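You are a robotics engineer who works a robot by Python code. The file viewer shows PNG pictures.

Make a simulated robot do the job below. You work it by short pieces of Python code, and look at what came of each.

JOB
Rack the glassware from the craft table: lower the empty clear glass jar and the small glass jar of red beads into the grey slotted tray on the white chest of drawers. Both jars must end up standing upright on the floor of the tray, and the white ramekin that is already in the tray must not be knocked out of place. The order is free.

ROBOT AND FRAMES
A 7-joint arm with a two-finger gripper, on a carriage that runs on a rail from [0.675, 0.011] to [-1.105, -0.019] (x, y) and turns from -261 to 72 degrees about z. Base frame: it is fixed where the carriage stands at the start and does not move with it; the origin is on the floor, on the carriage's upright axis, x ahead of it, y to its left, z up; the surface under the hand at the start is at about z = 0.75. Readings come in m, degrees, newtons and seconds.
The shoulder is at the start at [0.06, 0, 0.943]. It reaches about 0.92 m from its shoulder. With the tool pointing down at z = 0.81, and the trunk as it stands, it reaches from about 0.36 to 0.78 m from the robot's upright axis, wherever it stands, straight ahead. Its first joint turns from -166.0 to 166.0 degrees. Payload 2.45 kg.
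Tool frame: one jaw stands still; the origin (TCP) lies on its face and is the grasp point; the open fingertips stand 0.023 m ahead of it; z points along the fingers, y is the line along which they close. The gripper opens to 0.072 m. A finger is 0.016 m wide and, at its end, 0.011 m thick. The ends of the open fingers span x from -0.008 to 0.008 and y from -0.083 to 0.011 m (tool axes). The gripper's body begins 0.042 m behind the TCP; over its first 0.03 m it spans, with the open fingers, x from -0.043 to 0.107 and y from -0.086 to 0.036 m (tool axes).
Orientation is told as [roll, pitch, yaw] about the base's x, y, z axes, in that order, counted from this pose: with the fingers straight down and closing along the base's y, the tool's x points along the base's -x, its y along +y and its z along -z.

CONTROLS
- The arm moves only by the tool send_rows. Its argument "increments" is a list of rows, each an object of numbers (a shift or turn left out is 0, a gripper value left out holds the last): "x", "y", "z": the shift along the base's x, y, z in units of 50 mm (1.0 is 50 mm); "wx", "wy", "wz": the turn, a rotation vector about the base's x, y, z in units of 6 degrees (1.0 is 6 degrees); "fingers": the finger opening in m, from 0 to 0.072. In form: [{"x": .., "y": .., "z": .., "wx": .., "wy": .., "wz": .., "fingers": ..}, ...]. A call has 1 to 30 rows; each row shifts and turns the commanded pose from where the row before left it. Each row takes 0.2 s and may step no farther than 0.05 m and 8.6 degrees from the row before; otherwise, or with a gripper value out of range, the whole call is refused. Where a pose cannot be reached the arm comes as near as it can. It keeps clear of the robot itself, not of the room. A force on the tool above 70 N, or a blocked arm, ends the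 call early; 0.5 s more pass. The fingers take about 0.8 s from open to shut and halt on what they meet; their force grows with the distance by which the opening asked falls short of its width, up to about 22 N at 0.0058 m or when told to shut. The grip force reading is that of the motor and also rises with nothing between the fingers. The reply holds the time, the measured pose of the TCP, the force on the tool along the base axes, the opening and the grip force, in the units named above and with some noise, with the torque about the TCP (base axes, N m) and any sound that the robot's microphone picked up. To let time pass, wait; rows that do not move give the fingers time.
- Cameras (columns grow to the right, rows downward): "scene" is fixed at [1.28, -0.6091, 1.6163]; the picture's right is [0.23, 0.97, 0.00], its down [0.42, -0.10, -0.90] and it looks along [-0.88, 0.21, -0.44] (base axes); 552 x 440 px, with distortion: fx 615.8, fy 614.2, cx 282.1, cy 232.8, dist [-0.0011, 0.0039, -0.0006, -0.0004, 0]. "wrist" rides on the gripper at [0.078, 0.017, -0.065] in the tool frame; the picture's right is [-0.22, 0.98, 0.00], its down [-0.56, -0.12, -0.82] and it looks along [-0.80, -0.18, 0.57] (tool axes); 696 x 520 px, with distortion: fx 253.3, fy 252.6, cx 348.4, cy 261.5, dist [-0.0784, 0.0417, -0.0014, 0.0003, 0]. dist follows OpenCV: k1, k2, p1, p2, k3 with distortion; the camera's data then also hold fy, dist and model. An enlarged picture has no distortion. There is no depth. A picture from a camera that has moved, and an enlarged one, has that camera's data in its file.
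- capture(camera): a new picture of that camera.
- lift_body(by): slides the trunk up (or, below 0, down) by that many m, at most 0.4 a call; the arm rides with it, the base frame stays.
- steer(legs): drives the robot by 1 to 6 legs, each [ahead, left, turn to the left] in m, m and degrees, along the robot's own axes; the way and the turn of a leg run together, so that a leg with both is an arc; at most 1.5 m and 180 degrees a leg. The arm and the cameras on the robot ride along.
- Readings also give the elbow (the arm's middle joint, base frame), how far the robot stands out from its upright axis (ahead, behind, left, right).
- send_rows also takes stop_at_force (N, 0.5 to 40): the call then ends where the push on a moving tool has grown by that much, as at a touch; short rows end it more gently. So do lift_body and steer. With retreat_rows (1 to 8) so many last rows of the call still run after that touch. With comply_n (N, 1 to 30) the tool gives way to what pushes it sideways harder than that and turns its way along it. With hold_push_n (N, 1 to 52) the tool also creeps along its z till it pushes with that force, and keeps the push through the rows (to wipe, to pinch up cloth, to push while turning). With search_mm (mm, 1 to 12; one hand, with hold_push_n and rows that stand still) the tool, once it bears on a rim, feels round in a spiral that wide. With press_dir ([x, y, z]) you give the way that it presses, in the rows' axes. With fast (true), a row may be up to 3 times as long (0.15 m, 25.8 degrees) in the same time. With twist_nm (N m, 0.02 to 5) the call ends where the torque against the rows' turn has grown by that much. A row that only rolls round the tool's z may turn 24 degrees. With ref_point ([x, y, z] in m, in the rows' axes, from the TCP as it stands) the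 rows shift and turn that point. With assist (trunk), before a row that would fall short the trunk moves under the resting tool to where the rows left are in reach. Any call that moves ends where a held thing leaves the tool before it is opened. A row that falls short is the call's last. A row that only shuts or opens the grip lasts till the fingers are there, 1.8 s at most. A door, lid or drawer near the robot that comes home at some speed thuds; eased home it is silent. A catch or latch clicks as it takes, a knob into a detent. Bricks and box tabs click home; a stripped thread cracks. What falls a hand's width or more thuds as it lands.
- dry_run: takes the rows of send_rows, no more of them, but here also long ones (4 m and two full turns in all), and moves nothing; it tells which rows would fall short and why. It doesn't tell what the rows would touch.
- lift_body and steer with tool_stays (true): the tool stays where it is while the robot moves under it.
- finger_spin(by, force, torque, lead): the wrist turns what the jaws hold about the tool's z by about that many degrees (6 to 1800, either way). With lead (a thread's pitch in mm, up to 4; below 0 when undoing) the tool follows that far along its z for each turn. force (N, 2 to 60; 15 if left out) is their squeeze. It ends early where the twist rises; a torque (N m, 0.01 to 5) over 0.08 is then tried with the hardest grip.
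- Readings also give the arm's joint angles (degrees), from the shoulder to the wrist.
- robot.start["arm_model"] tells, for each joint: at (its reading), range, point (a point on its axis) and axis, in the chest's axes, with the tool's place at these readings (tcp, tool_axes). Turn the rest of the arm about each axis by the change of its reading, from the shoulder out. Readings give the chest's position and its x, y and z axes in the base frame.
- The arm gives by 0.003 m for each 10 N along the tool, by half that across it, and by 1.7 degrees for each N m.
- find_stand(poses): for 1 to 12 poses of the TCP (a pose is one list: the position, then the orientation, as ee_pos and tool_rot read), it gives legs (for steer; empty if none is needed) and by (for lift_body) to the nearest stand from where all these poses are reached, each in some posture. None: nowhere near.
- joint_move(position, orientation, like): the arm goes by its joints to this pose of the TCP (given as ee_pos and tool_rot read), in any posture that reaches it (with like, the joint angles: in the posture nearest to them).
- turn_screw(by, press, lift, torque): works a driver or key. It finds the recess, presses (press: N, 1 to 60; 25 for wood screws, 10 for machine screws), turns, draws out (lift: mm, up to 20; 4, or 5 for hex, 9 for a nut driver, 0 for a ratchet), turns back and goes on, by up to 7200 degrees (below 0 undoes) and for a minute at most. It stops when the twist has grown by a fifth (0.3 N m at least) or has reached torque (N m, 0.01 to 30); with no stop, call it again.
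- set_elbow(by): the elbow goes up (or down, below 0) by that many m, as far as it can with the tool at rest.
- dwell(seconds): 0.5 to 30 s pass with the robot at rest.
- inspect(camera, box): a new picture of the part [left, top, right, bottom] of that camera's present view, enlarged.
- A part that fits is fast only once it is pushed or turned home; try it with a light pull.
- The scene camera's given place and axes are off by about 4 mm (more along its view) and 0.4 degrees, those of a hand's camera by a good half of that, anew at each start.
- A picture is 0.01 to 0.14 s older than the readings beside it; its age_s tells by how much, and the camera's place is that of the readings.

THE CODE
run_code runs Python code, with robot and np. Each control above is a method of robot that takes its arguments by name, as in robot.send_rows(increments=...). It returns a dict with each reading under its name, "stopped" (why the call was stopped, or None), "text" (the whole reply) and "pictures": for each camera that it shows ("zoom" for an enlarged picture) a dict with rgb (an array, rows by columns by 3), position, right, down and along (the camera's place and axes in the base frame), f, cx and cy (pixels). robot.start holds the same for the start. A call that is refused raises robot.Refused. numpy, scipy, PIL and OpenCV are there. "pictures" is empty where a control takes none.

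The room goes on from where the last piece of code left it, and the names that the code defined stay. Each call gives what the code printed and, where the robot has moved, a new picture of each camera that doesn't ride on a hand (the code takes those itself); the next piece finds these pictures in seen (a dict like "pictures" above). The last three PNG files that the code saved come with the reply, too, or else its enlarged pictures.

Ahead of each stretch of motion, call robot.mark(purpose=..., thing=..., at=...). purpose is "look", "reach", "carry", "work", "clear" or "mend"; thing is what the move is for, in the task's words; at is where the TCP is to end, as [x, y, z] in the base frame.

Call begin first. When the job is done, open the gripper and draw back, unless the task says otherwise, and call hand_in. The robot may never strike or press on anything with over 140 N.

Request:
begin()

```text
The code runs in /workdir/runs/start0.
t: 0.0
ee_pos: [-0.3964, -0.3001, 1.1991]
tool_rot: [0.0, 0.0, 0.1]
force: [0.0, 0.1, 0.6]
torque: [-0.01, 0.01, 0.03]
finger_gap: 0.0719
gripper_force: 0.2
joint angles: [121.6, 40.4, -68.3, 47.2, -15.7, 142.1, 136.4]
elbow: [-0.1126, -0.2157, 1.2421]
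trunk travel left (down, up): [-0.426, 0.164]
robot x, y, heading: [-0.0014, 0.0018, -0.1]
stands out: [0.887, 1.317, 0.218, 0.385]
chest position: [0.0005, 0.0002, 0.9438]
chest axes: [[1.0, 0.0, 0.0], [0.0, 1.0, 0.0], [0.0, 0.0, 1.0]]
at 0 s; pictures: scene
```

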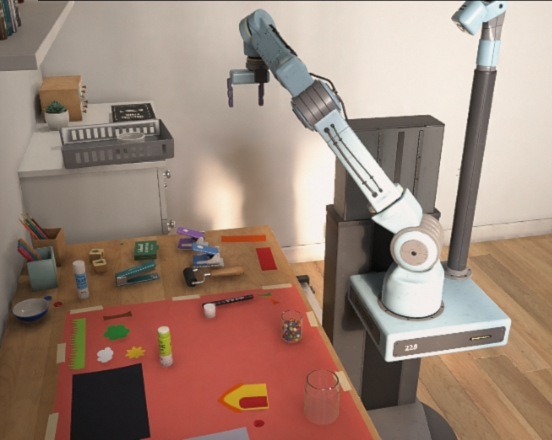

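```python
from PIL import Image
import json
print({k:v for k,v in robot.start.items() if k not in ('pictures',)})
def sv(p,name,s=1):
    im=Image.fromarray(p['rgb'])
    if s!=1: im=im.resize((int(im.width*s),int(im.height*s)),Image.LANCZOS)
    im.save(name)
r=robot.capture(camera='scene'); S0=r['pictures']['scene']; sv(S0,'scene.png',2)
print({k:v for k,v in S0.items() if k!='rgb'})
r=robot.capture(camera='wrist'); W0=r['pictures']['wrist']; sv(W0,'wrist.png',1.5)
print({k:v for k,v in W0.items() if k!='rgb'})
r=robot.inspect(camera='scene',box=[40,85,190,205]); Z0=r['pictures']['zoom']; sv(Z0,'z0.png')
print({k:v for k,v in Z0.items() if k!='rgb'},Z0['rgb'].shape)
```

```text
{'stopped': None, 'text': 't: 0.0\nee_pos: [-0.3964, -0.3001, 1.1991]\ntool_rot: [0.0, 0.0, 0.1]\nforce: [0.0, 0.1, 0.6]\ntorque: [-0.01, 0.01, 0.03]\nfinger_gap: 0.0719\ngripper_force: 0.2\njoint angles: [121.6, 40.4, -68.3, 47.2, -15.7, 142.1, 136.4]\nelbow: [-0.1126, -0.2157, 1.2421]\ntrunk travel left (down, up): [-0.426, 0.164]\nrobot x, y, heading: [-0.0014, 0.0018, -0.1]\nstands out: [0.887, 1.317, 0.218, 0.385]\nchest position: [0.0005, 0.0002, 0.9438]\nchest axes: [[1.0, 0.0, 0.0], [0.0, 1.0, 0.0], [0.0, 0.0, 1.0]]', 't': 0.0, 'ee_pos': [-0.3964, -0.3001, 1.1991], 'tool_rot': [0.0, 0.0, 0.1], 'force': [0.0, 0.1, 0.6], 'torque': [-0.01, 0.01, 0.03], 'finger_gap': 0.0719, 'gripper_force': 0.2, 'joint angles': [121.6, 40.4, -68.3, 47.2, -15.7, 142.1, 136.4], 'elbow': [-0.1126, -0.2157, 1.2421], 'trunk travel left (down, up)': [-0.426, 0.164], 'robot x, y, heading': [-0.0014, 0.0018, -0.1], 'stands out': [0.887, 1.317, 0.218, 0.385], 'chest position': [0.0005, 0.0002, 0.9438], 'chest axes': [[1.0, 0.0, 0.0], [0.0, 1.0, 0.0], [0.0, 0.0, 1.0]], 'arm_model': {'at': [121.6, 40.38, -68.28, 47.2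, -15.69, 142.08, 136.38], 'range': [[-164.0, 164.0], [-84.0, 118.0], [-147.0, 147.0], [2.0, 147.0], [-164.0, 164.0], [-164.0, 164.0], [-172.0, 172.0]], 'point': [[0.06, 0.0, -0.1684], [0.06, 0.0, 0.0], [0.0187, -0.0672, 0.0928], [-0.1137, -0.2145, 0.3], [-0.1942, -0.2565, 0.3631], [-0.3969, -0.2993, 0.4384], [-0.3969, -0.2993, 0.3684]], 'axis': [[0.0, 0.0, -1.0], [0.8517, -0.524, 0.0], [-0.3395, -0.5518, 0.7618], [-0.0556, -0.7967, -0.6019], [-0.9196, -0.1939, 0.3417], [-0.5974, -0.6271, -0.4999], [-0.0003, -0.0002, -1.0]], 'slides': [False, False, False, False, False, False, False], 'tcp': [-0.397, -0.2993, 0.2568], 'tool_axes': [[-1.0, -0.0003, 0.0003], [-0.0003, 1.0, -0.0002], [-0.0003, -0.0002, -1.0]]}}
{'position': array([ 1.28  , -0.6091,  1.6163]), 'right': array([0.2285, 0.9736, 0.    ]), 'down': array([ 0.4239, -0.0995, -0.9002]), 'along': array([-0.8764,  0.2057, -0.4354]), 'f': 615.8, 'cx': 282.1, 'cy': 232.8, 'fy': 614.2, 'dist': array([-0.0011,  0.0039, -0.0006, -0.0004,  0.    ]), 'model': 'radial', 'age_s': 0.115}
{'position': array([-0.4751, -0.2831,  1.2638]), 'right': array([ 2.165e-01,  9.763e-01, -8.000e-04]), 'down': array([ 0.5614, -0.1238,  0.8182]), 'along': array([ 0.7987, -0.1776, -0.5748]), 'f': 253.3, 'cx': 348.4, 'cy': 261.5, 'fy': 252.6, 'dist': array([-0.0784,  0.0417, -0.0014,  0.0003,  0.    ]), 'model': 'radial', 'age_s': 0.122}
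{'position': array([ 1.28  , -0.6091,  1.6163]), 'right': array([0.2285, 0.9736, 0.    ]), 'down': array([ 0.4239, -0.0995, -0.9002]), 'along': array([-0.8764,  0.2057, -0.4354]), 'f': 2266.2, 'cx': 890.5, 'cy': 545.0, 'age_s': 0.115} (443, 552, 3)
at 0 s; pictures: scene.png, wrist.png, z0.png
```

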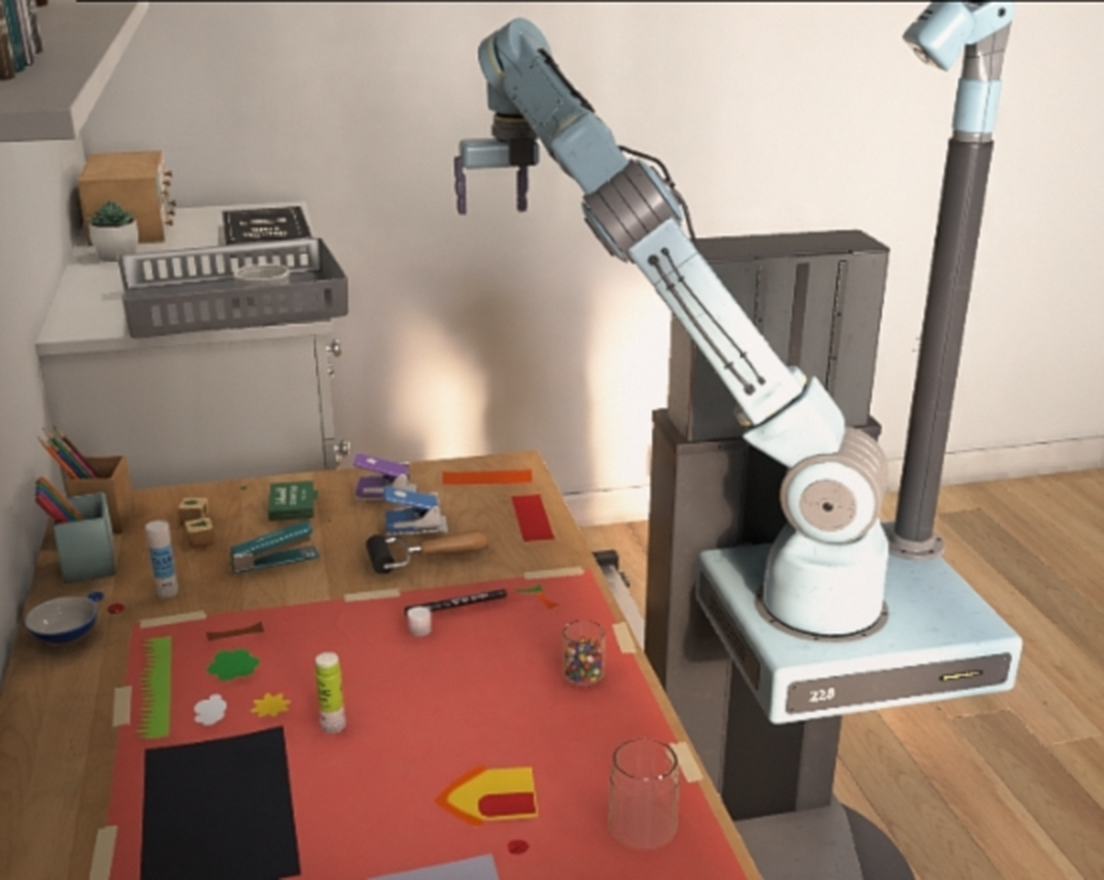

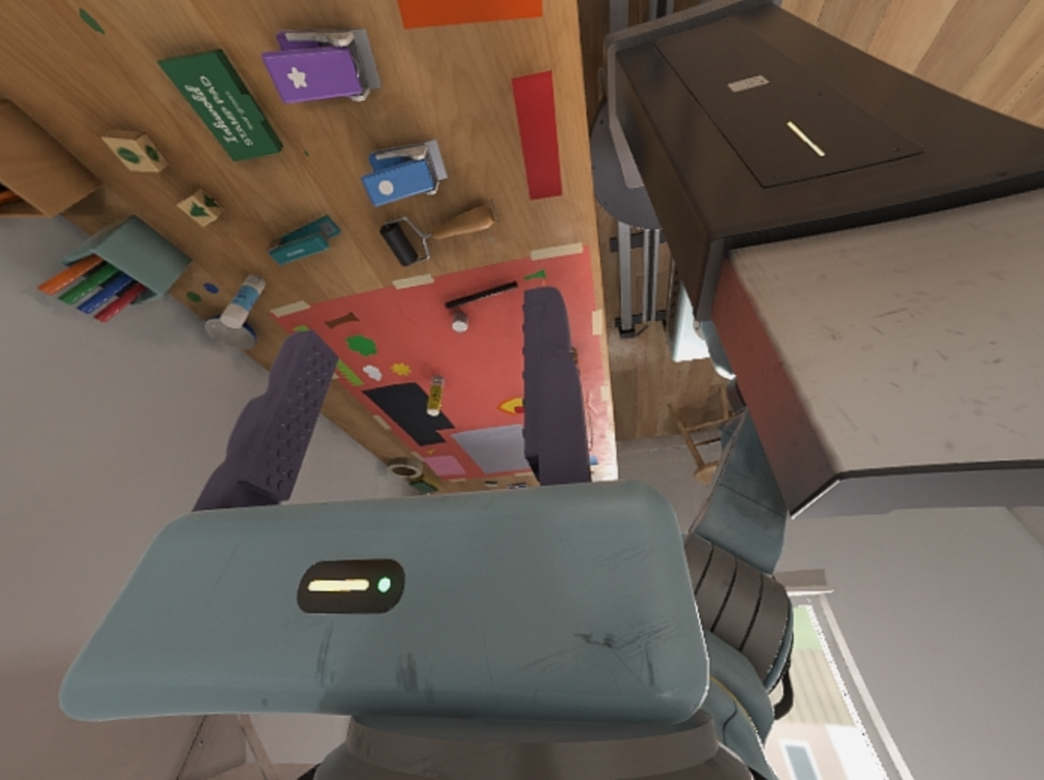

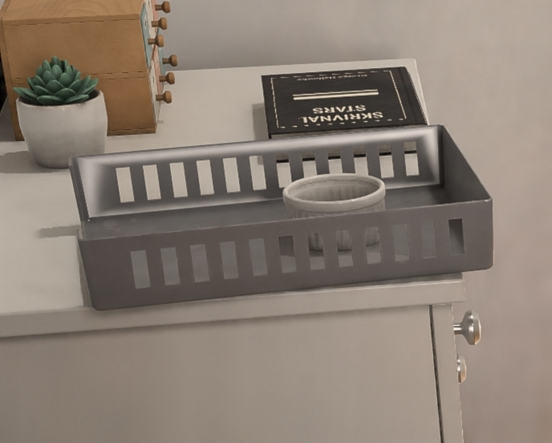

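```python
def zoom(cam,box,name,s=2):
    r=robot.inspect(camera=cam,box=box); Z=r['pictures']['zoom']; sv(Z,name,s)
    print(name,{k:v for k,v in Z.items() if k in('f','cx','cy')},Z['rgb'].shape)
    return Z
ZA=zoom('scene',[276,360,368,434],'za.png')
ZB=zoom('scene',[246,290,338,364],'zb.png')
ZT=zoom('scene',[55,95,180,195],'zt.png')
```

```text
za.png {'f': 3673.8, 'cx': 37.6, 'cy': -761.4} (443, 552, 3)
zb.png {'f': 3673.8, 'cx': 216.7, 'cy': -342.2} (443, 552, 3)
zt.png {'f': 2719.5, 'cx': 1002.5, 'cy': 609.8} (443, 552, 3)
at 0 s; pictures: za.png, zb.png, zt.png
```

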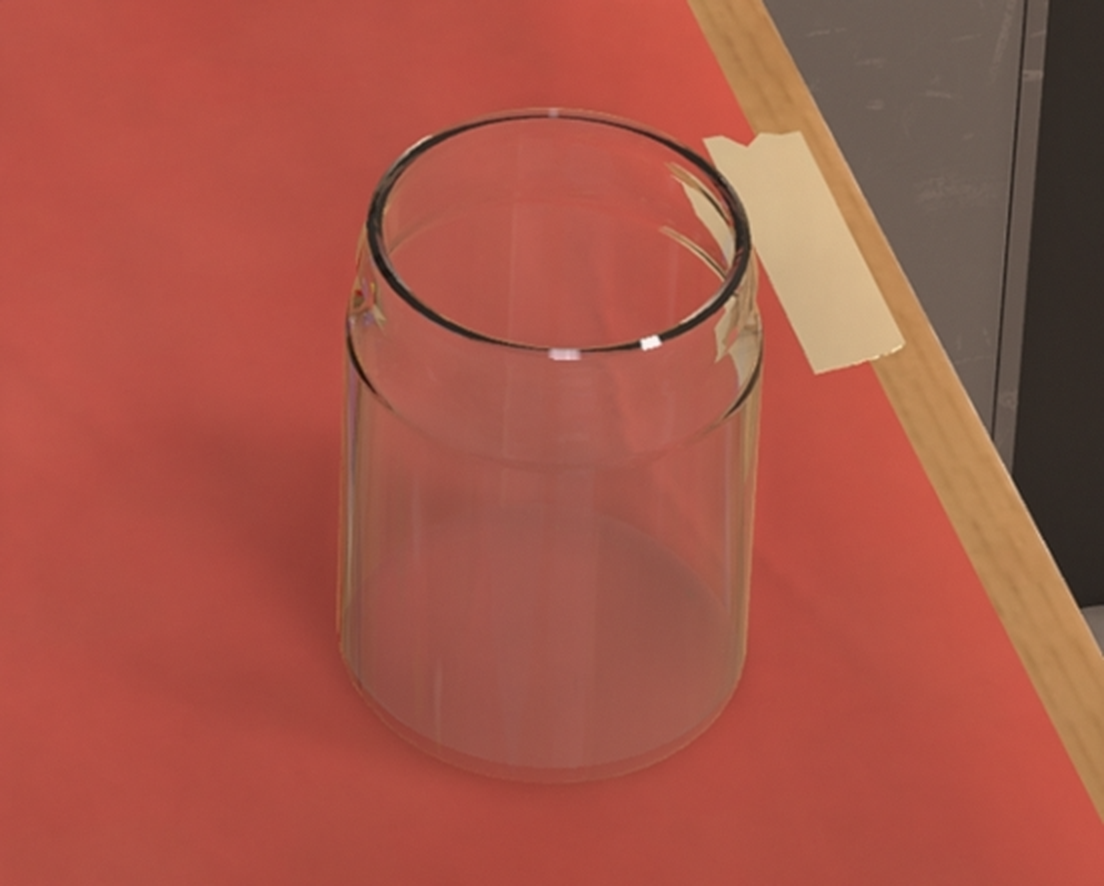

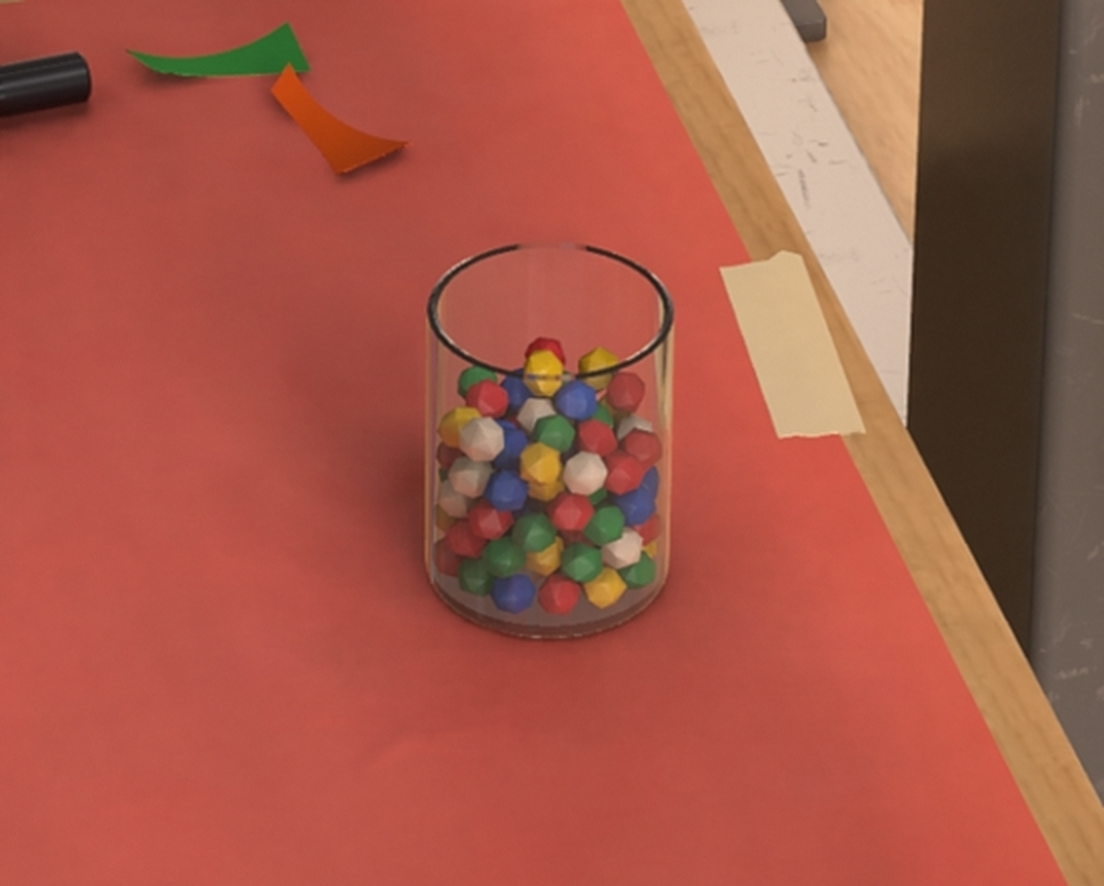

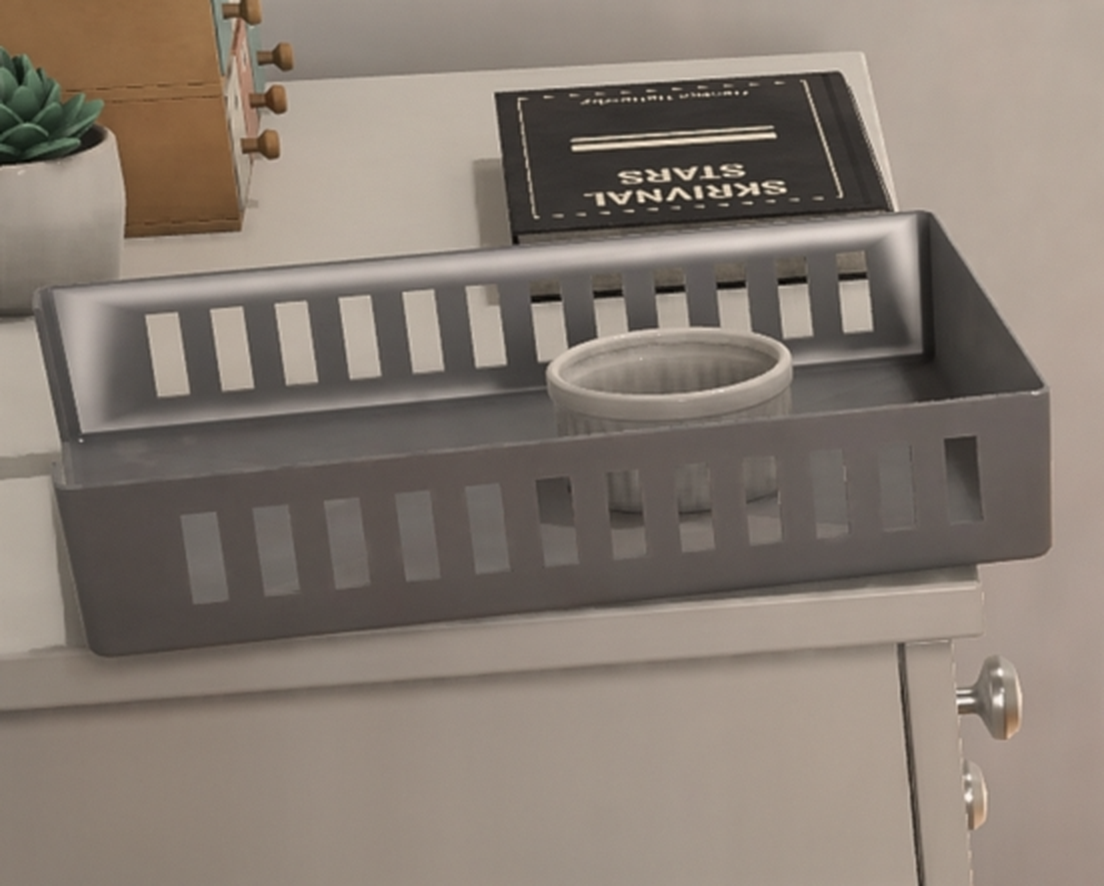

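```python
Z1=zoom('wrist',[250,250,366,337],'z1.png',1.5)
Z2=zoom('wrist',[320,250,436,337],'z2.png',1.5)
Z3=zoom('wrist',[300,170,436,272],'z3.png',1.5)
```

```text
z1.png {'f': 1475.6, 'cx': 588.1, 'cy': 67.7} (517, 696, 3)
z2.png {'f': 1477.4, 'cx': 172.1, 'cy': 67.7} (517, 696, 3)
z3.png {'f': 1261.7, 'cx': 248.2, 'cy': 464.0} (517, 696, 3)
at 0 s; pictures: z1.png, z2.png, z3.png
```

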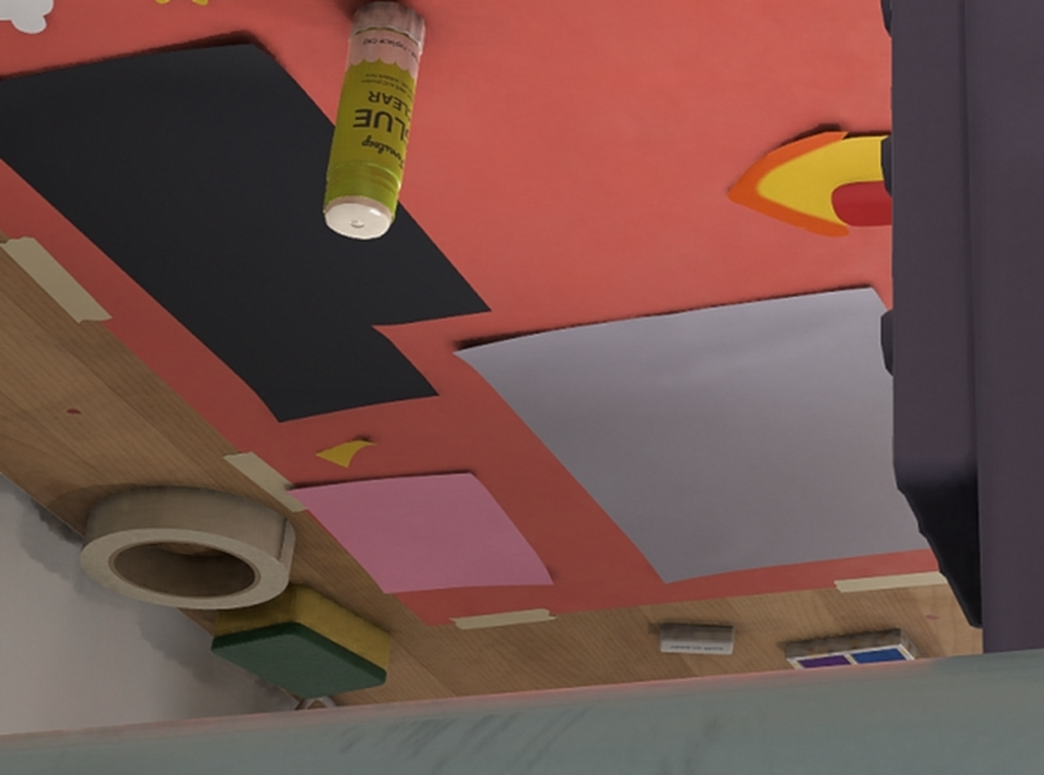

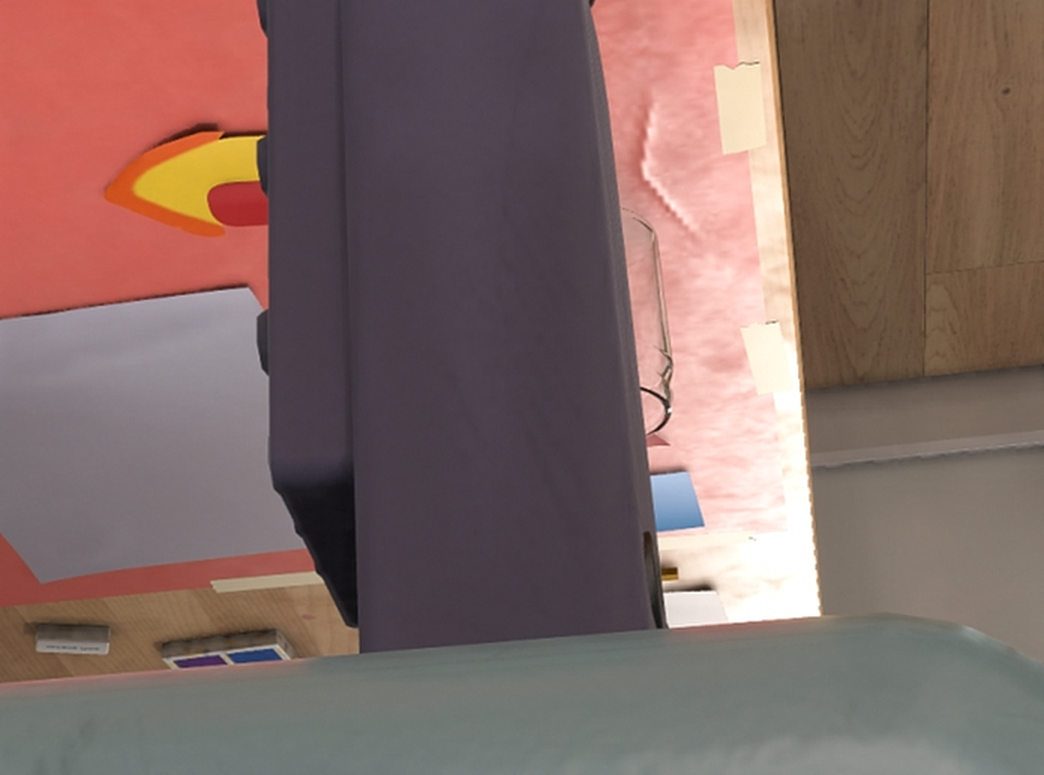

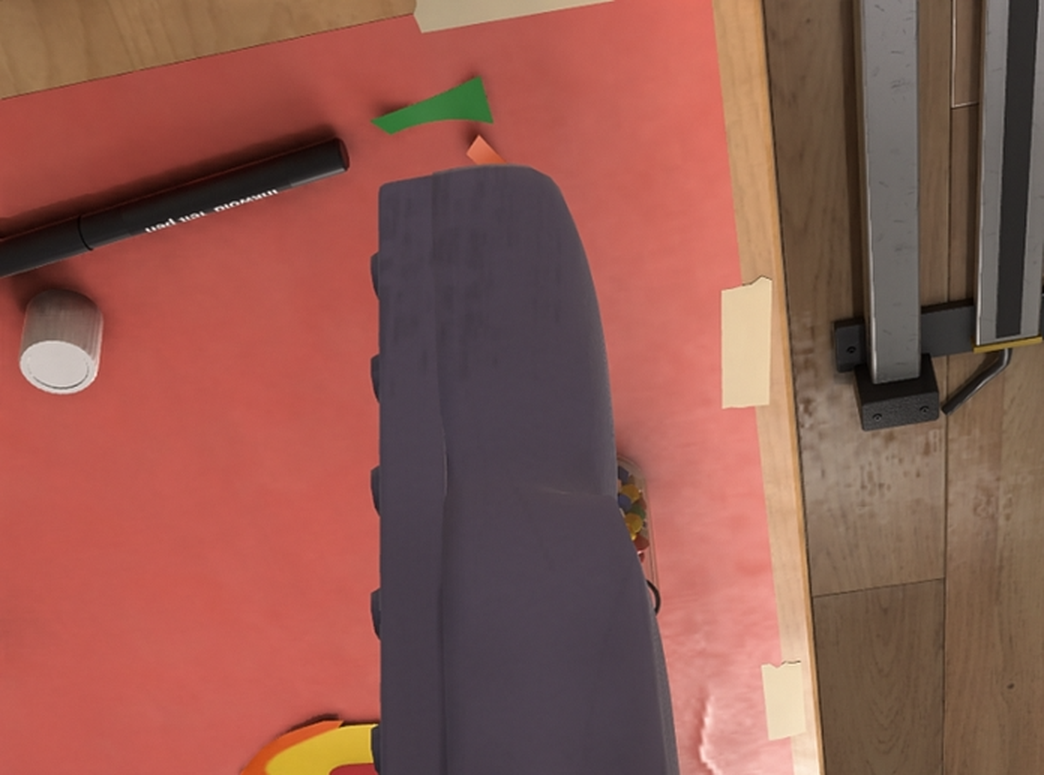

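```python
import cv2
from scipy.optimize import least_squares
from scipy.spatial.transform import Rotation as Rot
def ray(P,u,v,s=1):
    u=(u+0.5)/s-0.5; v=(v+0.5)/s-0.5
    fy=P.get('fy',P['f'])
    if 'dist' in P:
        K=np.array([[P['f'],0,P['cx']],[0,fy,P['cy']],[0,0,1]])
        x,y=cv2.undistortPointsIter(np.array([[[u,v]]],float),K,np.array(P['dist'],float),None,None,(3,100,1e-9))[0,0]
    else: x=(u-P['cx'])/P['f']; y=(v-P['cy'])/fy
    d=np.array(P['along'])+x*np.array(P['right'])+y*np.array(P['down'])
    return np.array(P['position']),d/np.linalg.norm(d)
def onz(P,u,v,z,s=1):
    o,d=ray(P,u,v,s); return o+d*(z-o[2])/d[2]
def proj(P,X,s=1):
    X=np.atleast_2d(X)-np.array(P['position'])
    x=X@np.array(P['right'])/(X@np.array(P['along'])); y=X@np.array(P['down'])/(X@np.array(P['along']))
    if 'dist' in P:
        k1,k2,p1,p2,k3=P['dist']; r2=x*x+y*y; k=1+k1*r2+k2*r2**2+k3*r2**3
        x,y=x*k+2*p1*x*y+p2*(r2+2*x*x), y*k+p1*(r2+2*y*y)+2*p2*x*y
    return (np.c_[P['f']*x+P['cx'],P.get('fy',P['f'])*y+P['cy']]+0.5)*s-0.5
def tri(*rays):
    A=np.zeros((3,3));b=np.zeros(3)
    for o,d in rays:
        M=np.eye(3)-np.outer(d,d);A+=M;b+=M@o
    X=np.linalg.solve(A,b)
    return X,[round(float(np.linalg.norm(np.cross(X-o,d))),4) for o,d in rays]
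np.set_printoptions(precision=4,suppress=True)
# green scrap tip, tape corners
print(tri(ray(ZB,127,50,2),ray(Z3,372,122,1.5)))
print(tri(ray(ZB,289,23,2),ray(Z3,481,76,1.5)))
print(tri(ray(ZB,721,268,2),ray(Z3,722,291,1.5)))
print(tri(ray(ZB,779,438,2),ray(Z3,723,408,1.5)))
print(tri(ray(ZB,864,432,2),ray(Z3,769,405,1.5)))
print(tri(ray(ZA,704,138,2),ray(Z2,714,67,1.5)))
print(tri(ray(ZA,816,374,2),ray(Z2,722,153,1.5)))
def circ(c,r,z,n=360):
    a=np.linspace(0,2*np.pi,n,endpoint=False)
    return np.c_[c[0]+r*np.cos(a),c[1]+r*np.sin(a),np.full(n,z)]
def fitjar(P,zt,bot,top):
    # bot: left,right,bottom ; top: left,right,top,bottom
    def f(p):
        x,y,rb,rt,h=p
        a=proj(P,circ((x,y),rb,zt),2); b=proj(P,circ((x,y),rt,zt+h),2)
        return np.r_[a[:,0].min(),a[:,0].max(),a[:,1].max(),b[:,0].min(),b[:,0].max(),b[:,1].min(),b[:,1].max()]-np.r_[bot,top]
    s=least_squares(f,[0.3,-0.3,0.03,0.03,0.08]); return s.x,s.fun
for zt in (0.745,0.75,0.755):
    print(zt,fitjar(ZA,zt,[337,747,785],[367,752,107,359]))
    print(zt,fitjar(ZB,zt,[425,670,641],[427,675,241,381]))
```

```text
(array([-0.0917, -0.3628,  0.7629]), [0.0058, 0.0058])
(array([-0.0989, -0.3253,  0.76  ]), [0.0064, 0.0064])
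(array([ 0.0139, -0.2565,  0.7556]), [0.007, 0.007])
(array([ 0.0757, -0.2606,  0.7544]), [0.0066, 0.0066])
(array([ 0.078 , -0.2432,  0.7545]), [0.0066, 0.0066])
(array([ 0.2526, -0.2555,  0.7532]), [0.006, 0.006])
(array([ 0.3174, -0.2553,  0.7516]), [0.006, 0.006])
0.745 (array([ 0.3625, -0.3125,  0.0346,  0.0316,  0.0868]), array([ 1.5039,  1.4203,  0.1023, -1.8986, -0.9381,  0.6983, -0.7655]))
0.745 (array([ 0.0952, -0.3074,  0.0247,  0.0246,  0.0617]), array([ 0.7024,  0.695 ,  0.0113, -1.0741, -0.2981,  0.7008, -0.6909]))
0.75 (array([ 0.3678, -0.3142,  0.0344,  0.0314,  0.0863]), array([ 1.5039,  1.4203,  0.1023, -1.8986, -0.9381,  0.6983, -0.7655]))
0.75 (array([ 0.102 , -0.3091,  0.0245,  0.0244,  0.0614]), array([ 0.7024,  0.695 ,  0.0113, -1.0741, -0.2981,  0.7008, -0.6909]))
0.755 (array([ 0.3731, -0.3159,  0.0342,  0.0313,  0.0858]), array([ 1.5039,  1.4203,  0.1023, -1.8986, -0.9381,  0.6983, -0.7655]))
0.755 (array([ 0.1088, -0.3109,  0.0244,  0.0243,  0.061 ]), array([ 0.7024,  0.695 ,  0.0113, -1.0741, -0.2981,  0.7008, -0.6909]))
at 0 s; pictures: none, as the robot has not moved
```

```python
ZG=zoom('scene',[200,40,292,114],'zg.png')
ZC=zoom('scene',[0,0,300,260],'zc.png')
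ZS=zoom('wrist',[0,330,260,520],'zs.png',1.5)
for uv in [(0,690),(45,540),(540,452),(757,878),(130,490)]: print(uv,onz(S0,*uv,0.75,2))
```

```text
zg.png {'f': 3677.9, 'cx': 491.6, 'cy': 1154.0} (443, 552, 3)
zc.png {'f': 1047.1, 'cx': 493.9, 'cy': 396.2} (443, 552, 3)
zs.png {'f': 654.4, 'cx': 912.3, 'cy': -178.7} (517, 696, 3)
(0, 690) [-0.0258 -0.9829  0.75  ]
(45, 540) [-0.3959 -0.9824  0.75  ]
(540, 452) [-0.5254 -0.2273  0.75  ]
(757, 878) [ 0.4596 -0.228   0.75  ]
(130, 490) [-0.5344 -0.8764  0.75  ]
at 0 s; pictures: zg.png, zc.png, zs.png
```

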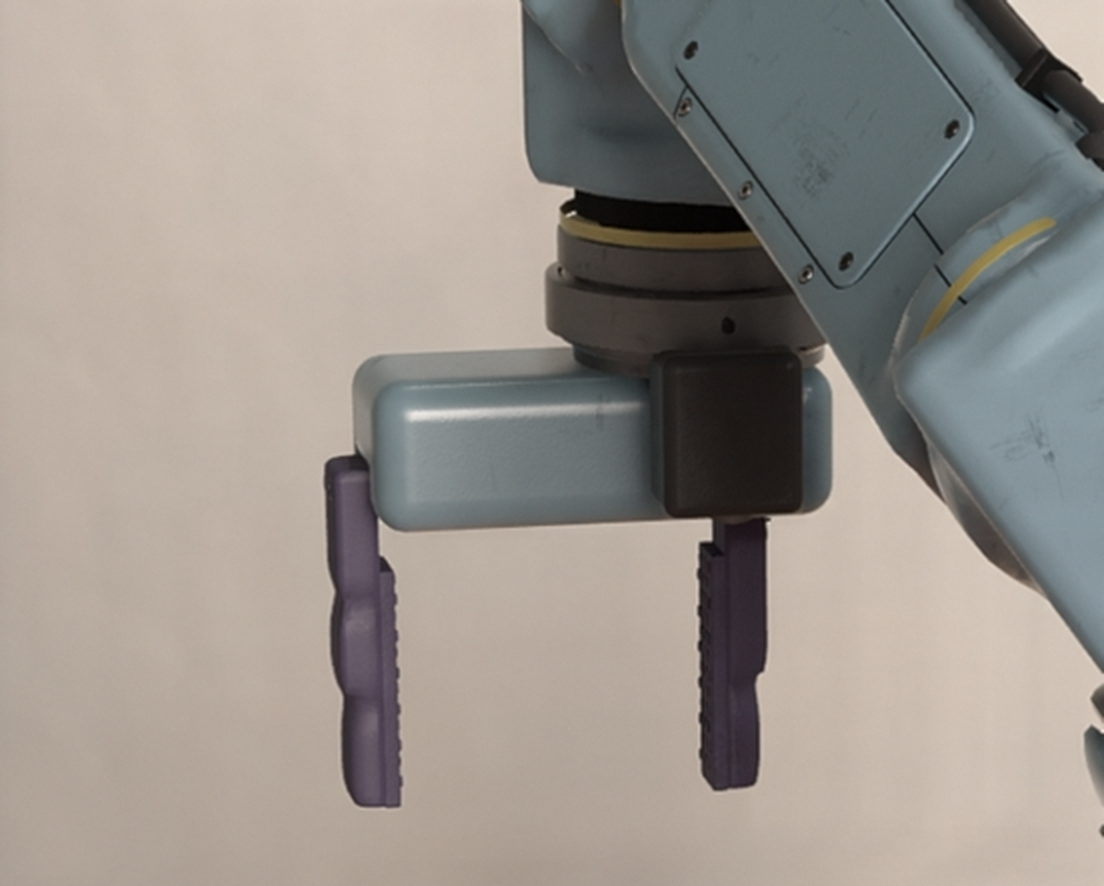

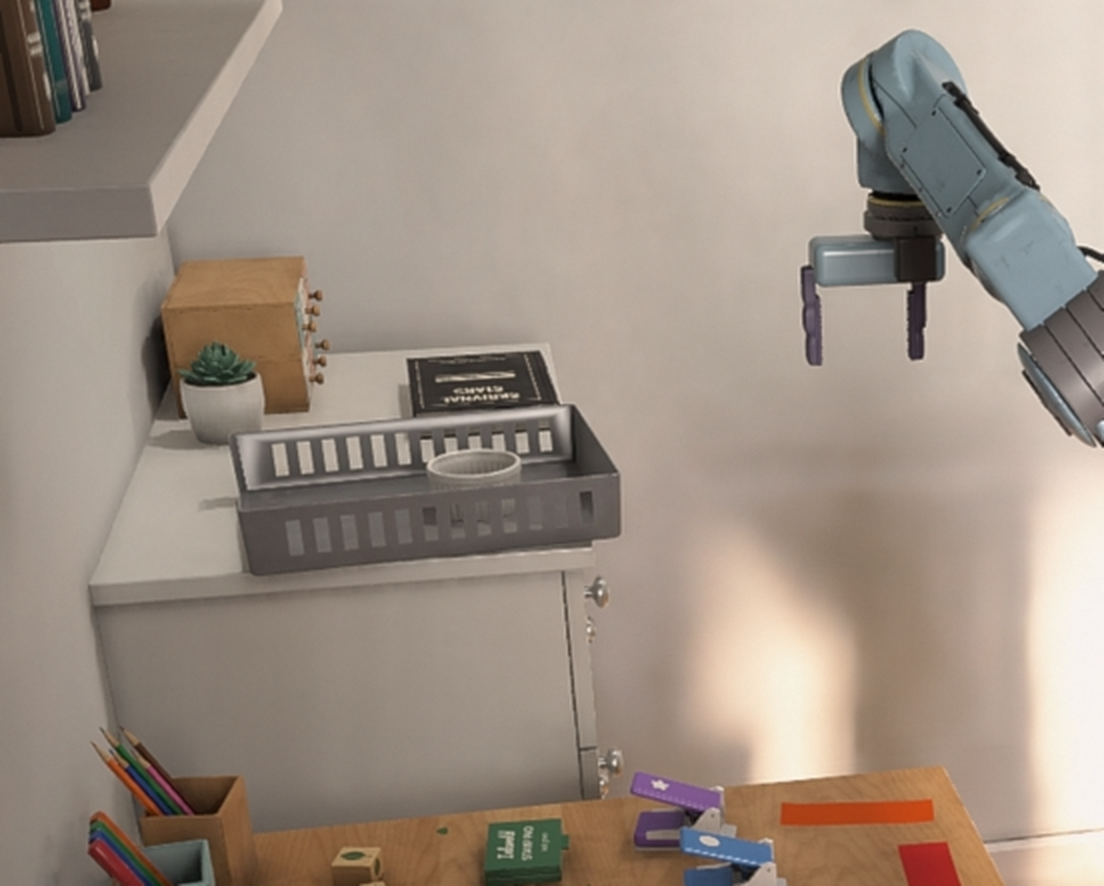

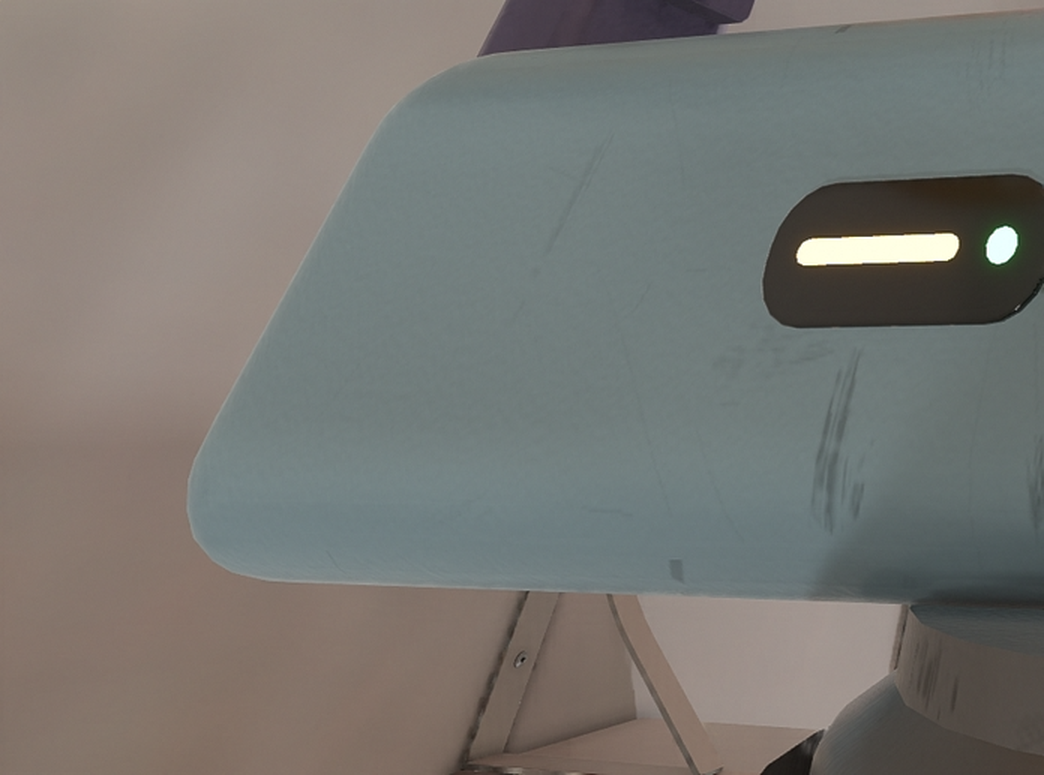

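```python
print(proj(ZG,[[-0.3884,-0.3001,1.1761],[-0.3884,-0.372,1.1761],[-0.4044,-0.3001,1.1761]],2))
def ony(P,u,v,y,s=1):
    o,d=ray(P,u,v,s); return o+d*(y-o[1])/d[1]
for yw in (-0.975,-0.985,-1.0):
    a=ony(ZC,90,585,yw,2); print('chest back near',a, ony(ZC,160,400,yw,2))
    z=a[2]
    print(' front near',onz(ZT,980,585,z,2),'front far',onz(ZT,864,52,z,2))
    print(' tray bottom near L',onz(ZT,95,658,z,2),'near R',onz(ZT,1050,555,z,2),'far R',onz(ZT,935,356,z+.003,2),'far L',onz(ZT,80,440,z+.003,2))
for ys in (-0.74,-0.78,-0.8):
    print('shelf',ony(ZC,150,187,ys,2),ony(ZC,155,235,ys,2),ony(ZC,282,12,ys,2))
print(ony(ZS,470,765,-0.99,1.5),ony(ZS,637,718,-0.99,1.5))
```

```text
[[639.3963 844.9202]
 [333.9778 863.1143]
 [626.6526 827.9591]]
chest back near [-0.5609 -0.975   0.9896] [-1.1022 -0.975   1.0095]
 front near [-0.5585 -0.5451  0.9896] front far [-1.3486 -0.5502  0.9896]
 tray bottom near L [-0.5512 -0.8397  0.9896] near R [-0.5854 -0.5189  0.9896] far R [-0.829  -0.5454  0.9926] far L [-0.793  -0.863   0.9926]
chest back near [-0.6112 -0.985   0.9725] [-1.1673 -0.985   0.9929]
 front near [-0.6087 -0.5433  0.9725] front far [-1.4205 -0.5486  0.9725]
 tray bottom near L [-0.6013 -0.846   0.9725] near R [-0.6364 -0.5164  0.9725] far R [-0.8869 -0.5436  0.9755] far L [-0.85   -0.87    0.9755]
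chest back near [-0.6866 -1.      0.9468] [-1.2649 -1.      0.9681]
 front near [-0.6841 -0.5407  0.9468] front far [-1.5282 -0.5462  0.9468]
 tray bottom near L [-0.6764 -0.8555  0.9468] near R [-0.7128 -0.5127  0.9468] far R [-0.9737 -0.541   0.9498] far L [-0.9354 -0.8804  0.9498]
shelf [ 0.3605 -0.74    1.4688] [ 0.3689 -0.74    1.4513] [-0.4206 -0.74    1.4637]
shelf [ 0.0795 -0.78    1.4237] [ 0.0904 -0.78    1.4009] [-0.9402 -0.78    1.4171]
shelf [-0.061  -0.8     1.4012] [-0.0488 -0.8     1.3757] [-1.2001 -0.8     1.3938]
[ 0.2256 -0.99    1.4325] [ 0.3495 -0.99    1.4337]
at 0 s; pictures: none, as the robot has not moved
```

```python
ZD=zoom('scene',[195,215,305,303],'zd.png')
Z4=zoom('wrist',[250,0,430,180],'z4.png',1.5)
ZF=zoom('wrist',[120,170,420,350],'zf.png',1.5)
```

```text
zd.png {'f': 3090.2, 'cx': 436.9, 'cy': 89.4} (443, 552, 3)
z4.png {'f': 696.0, 'cx': 372.1, 'cy': 743.2} (517, 696, 3)
zf.png {'f': 568.3, 'cx': 532.8, 'cy': 261.0} (517, 696, 3)
at 0 s; pictures: zd.png, z4.png, zf.png
```

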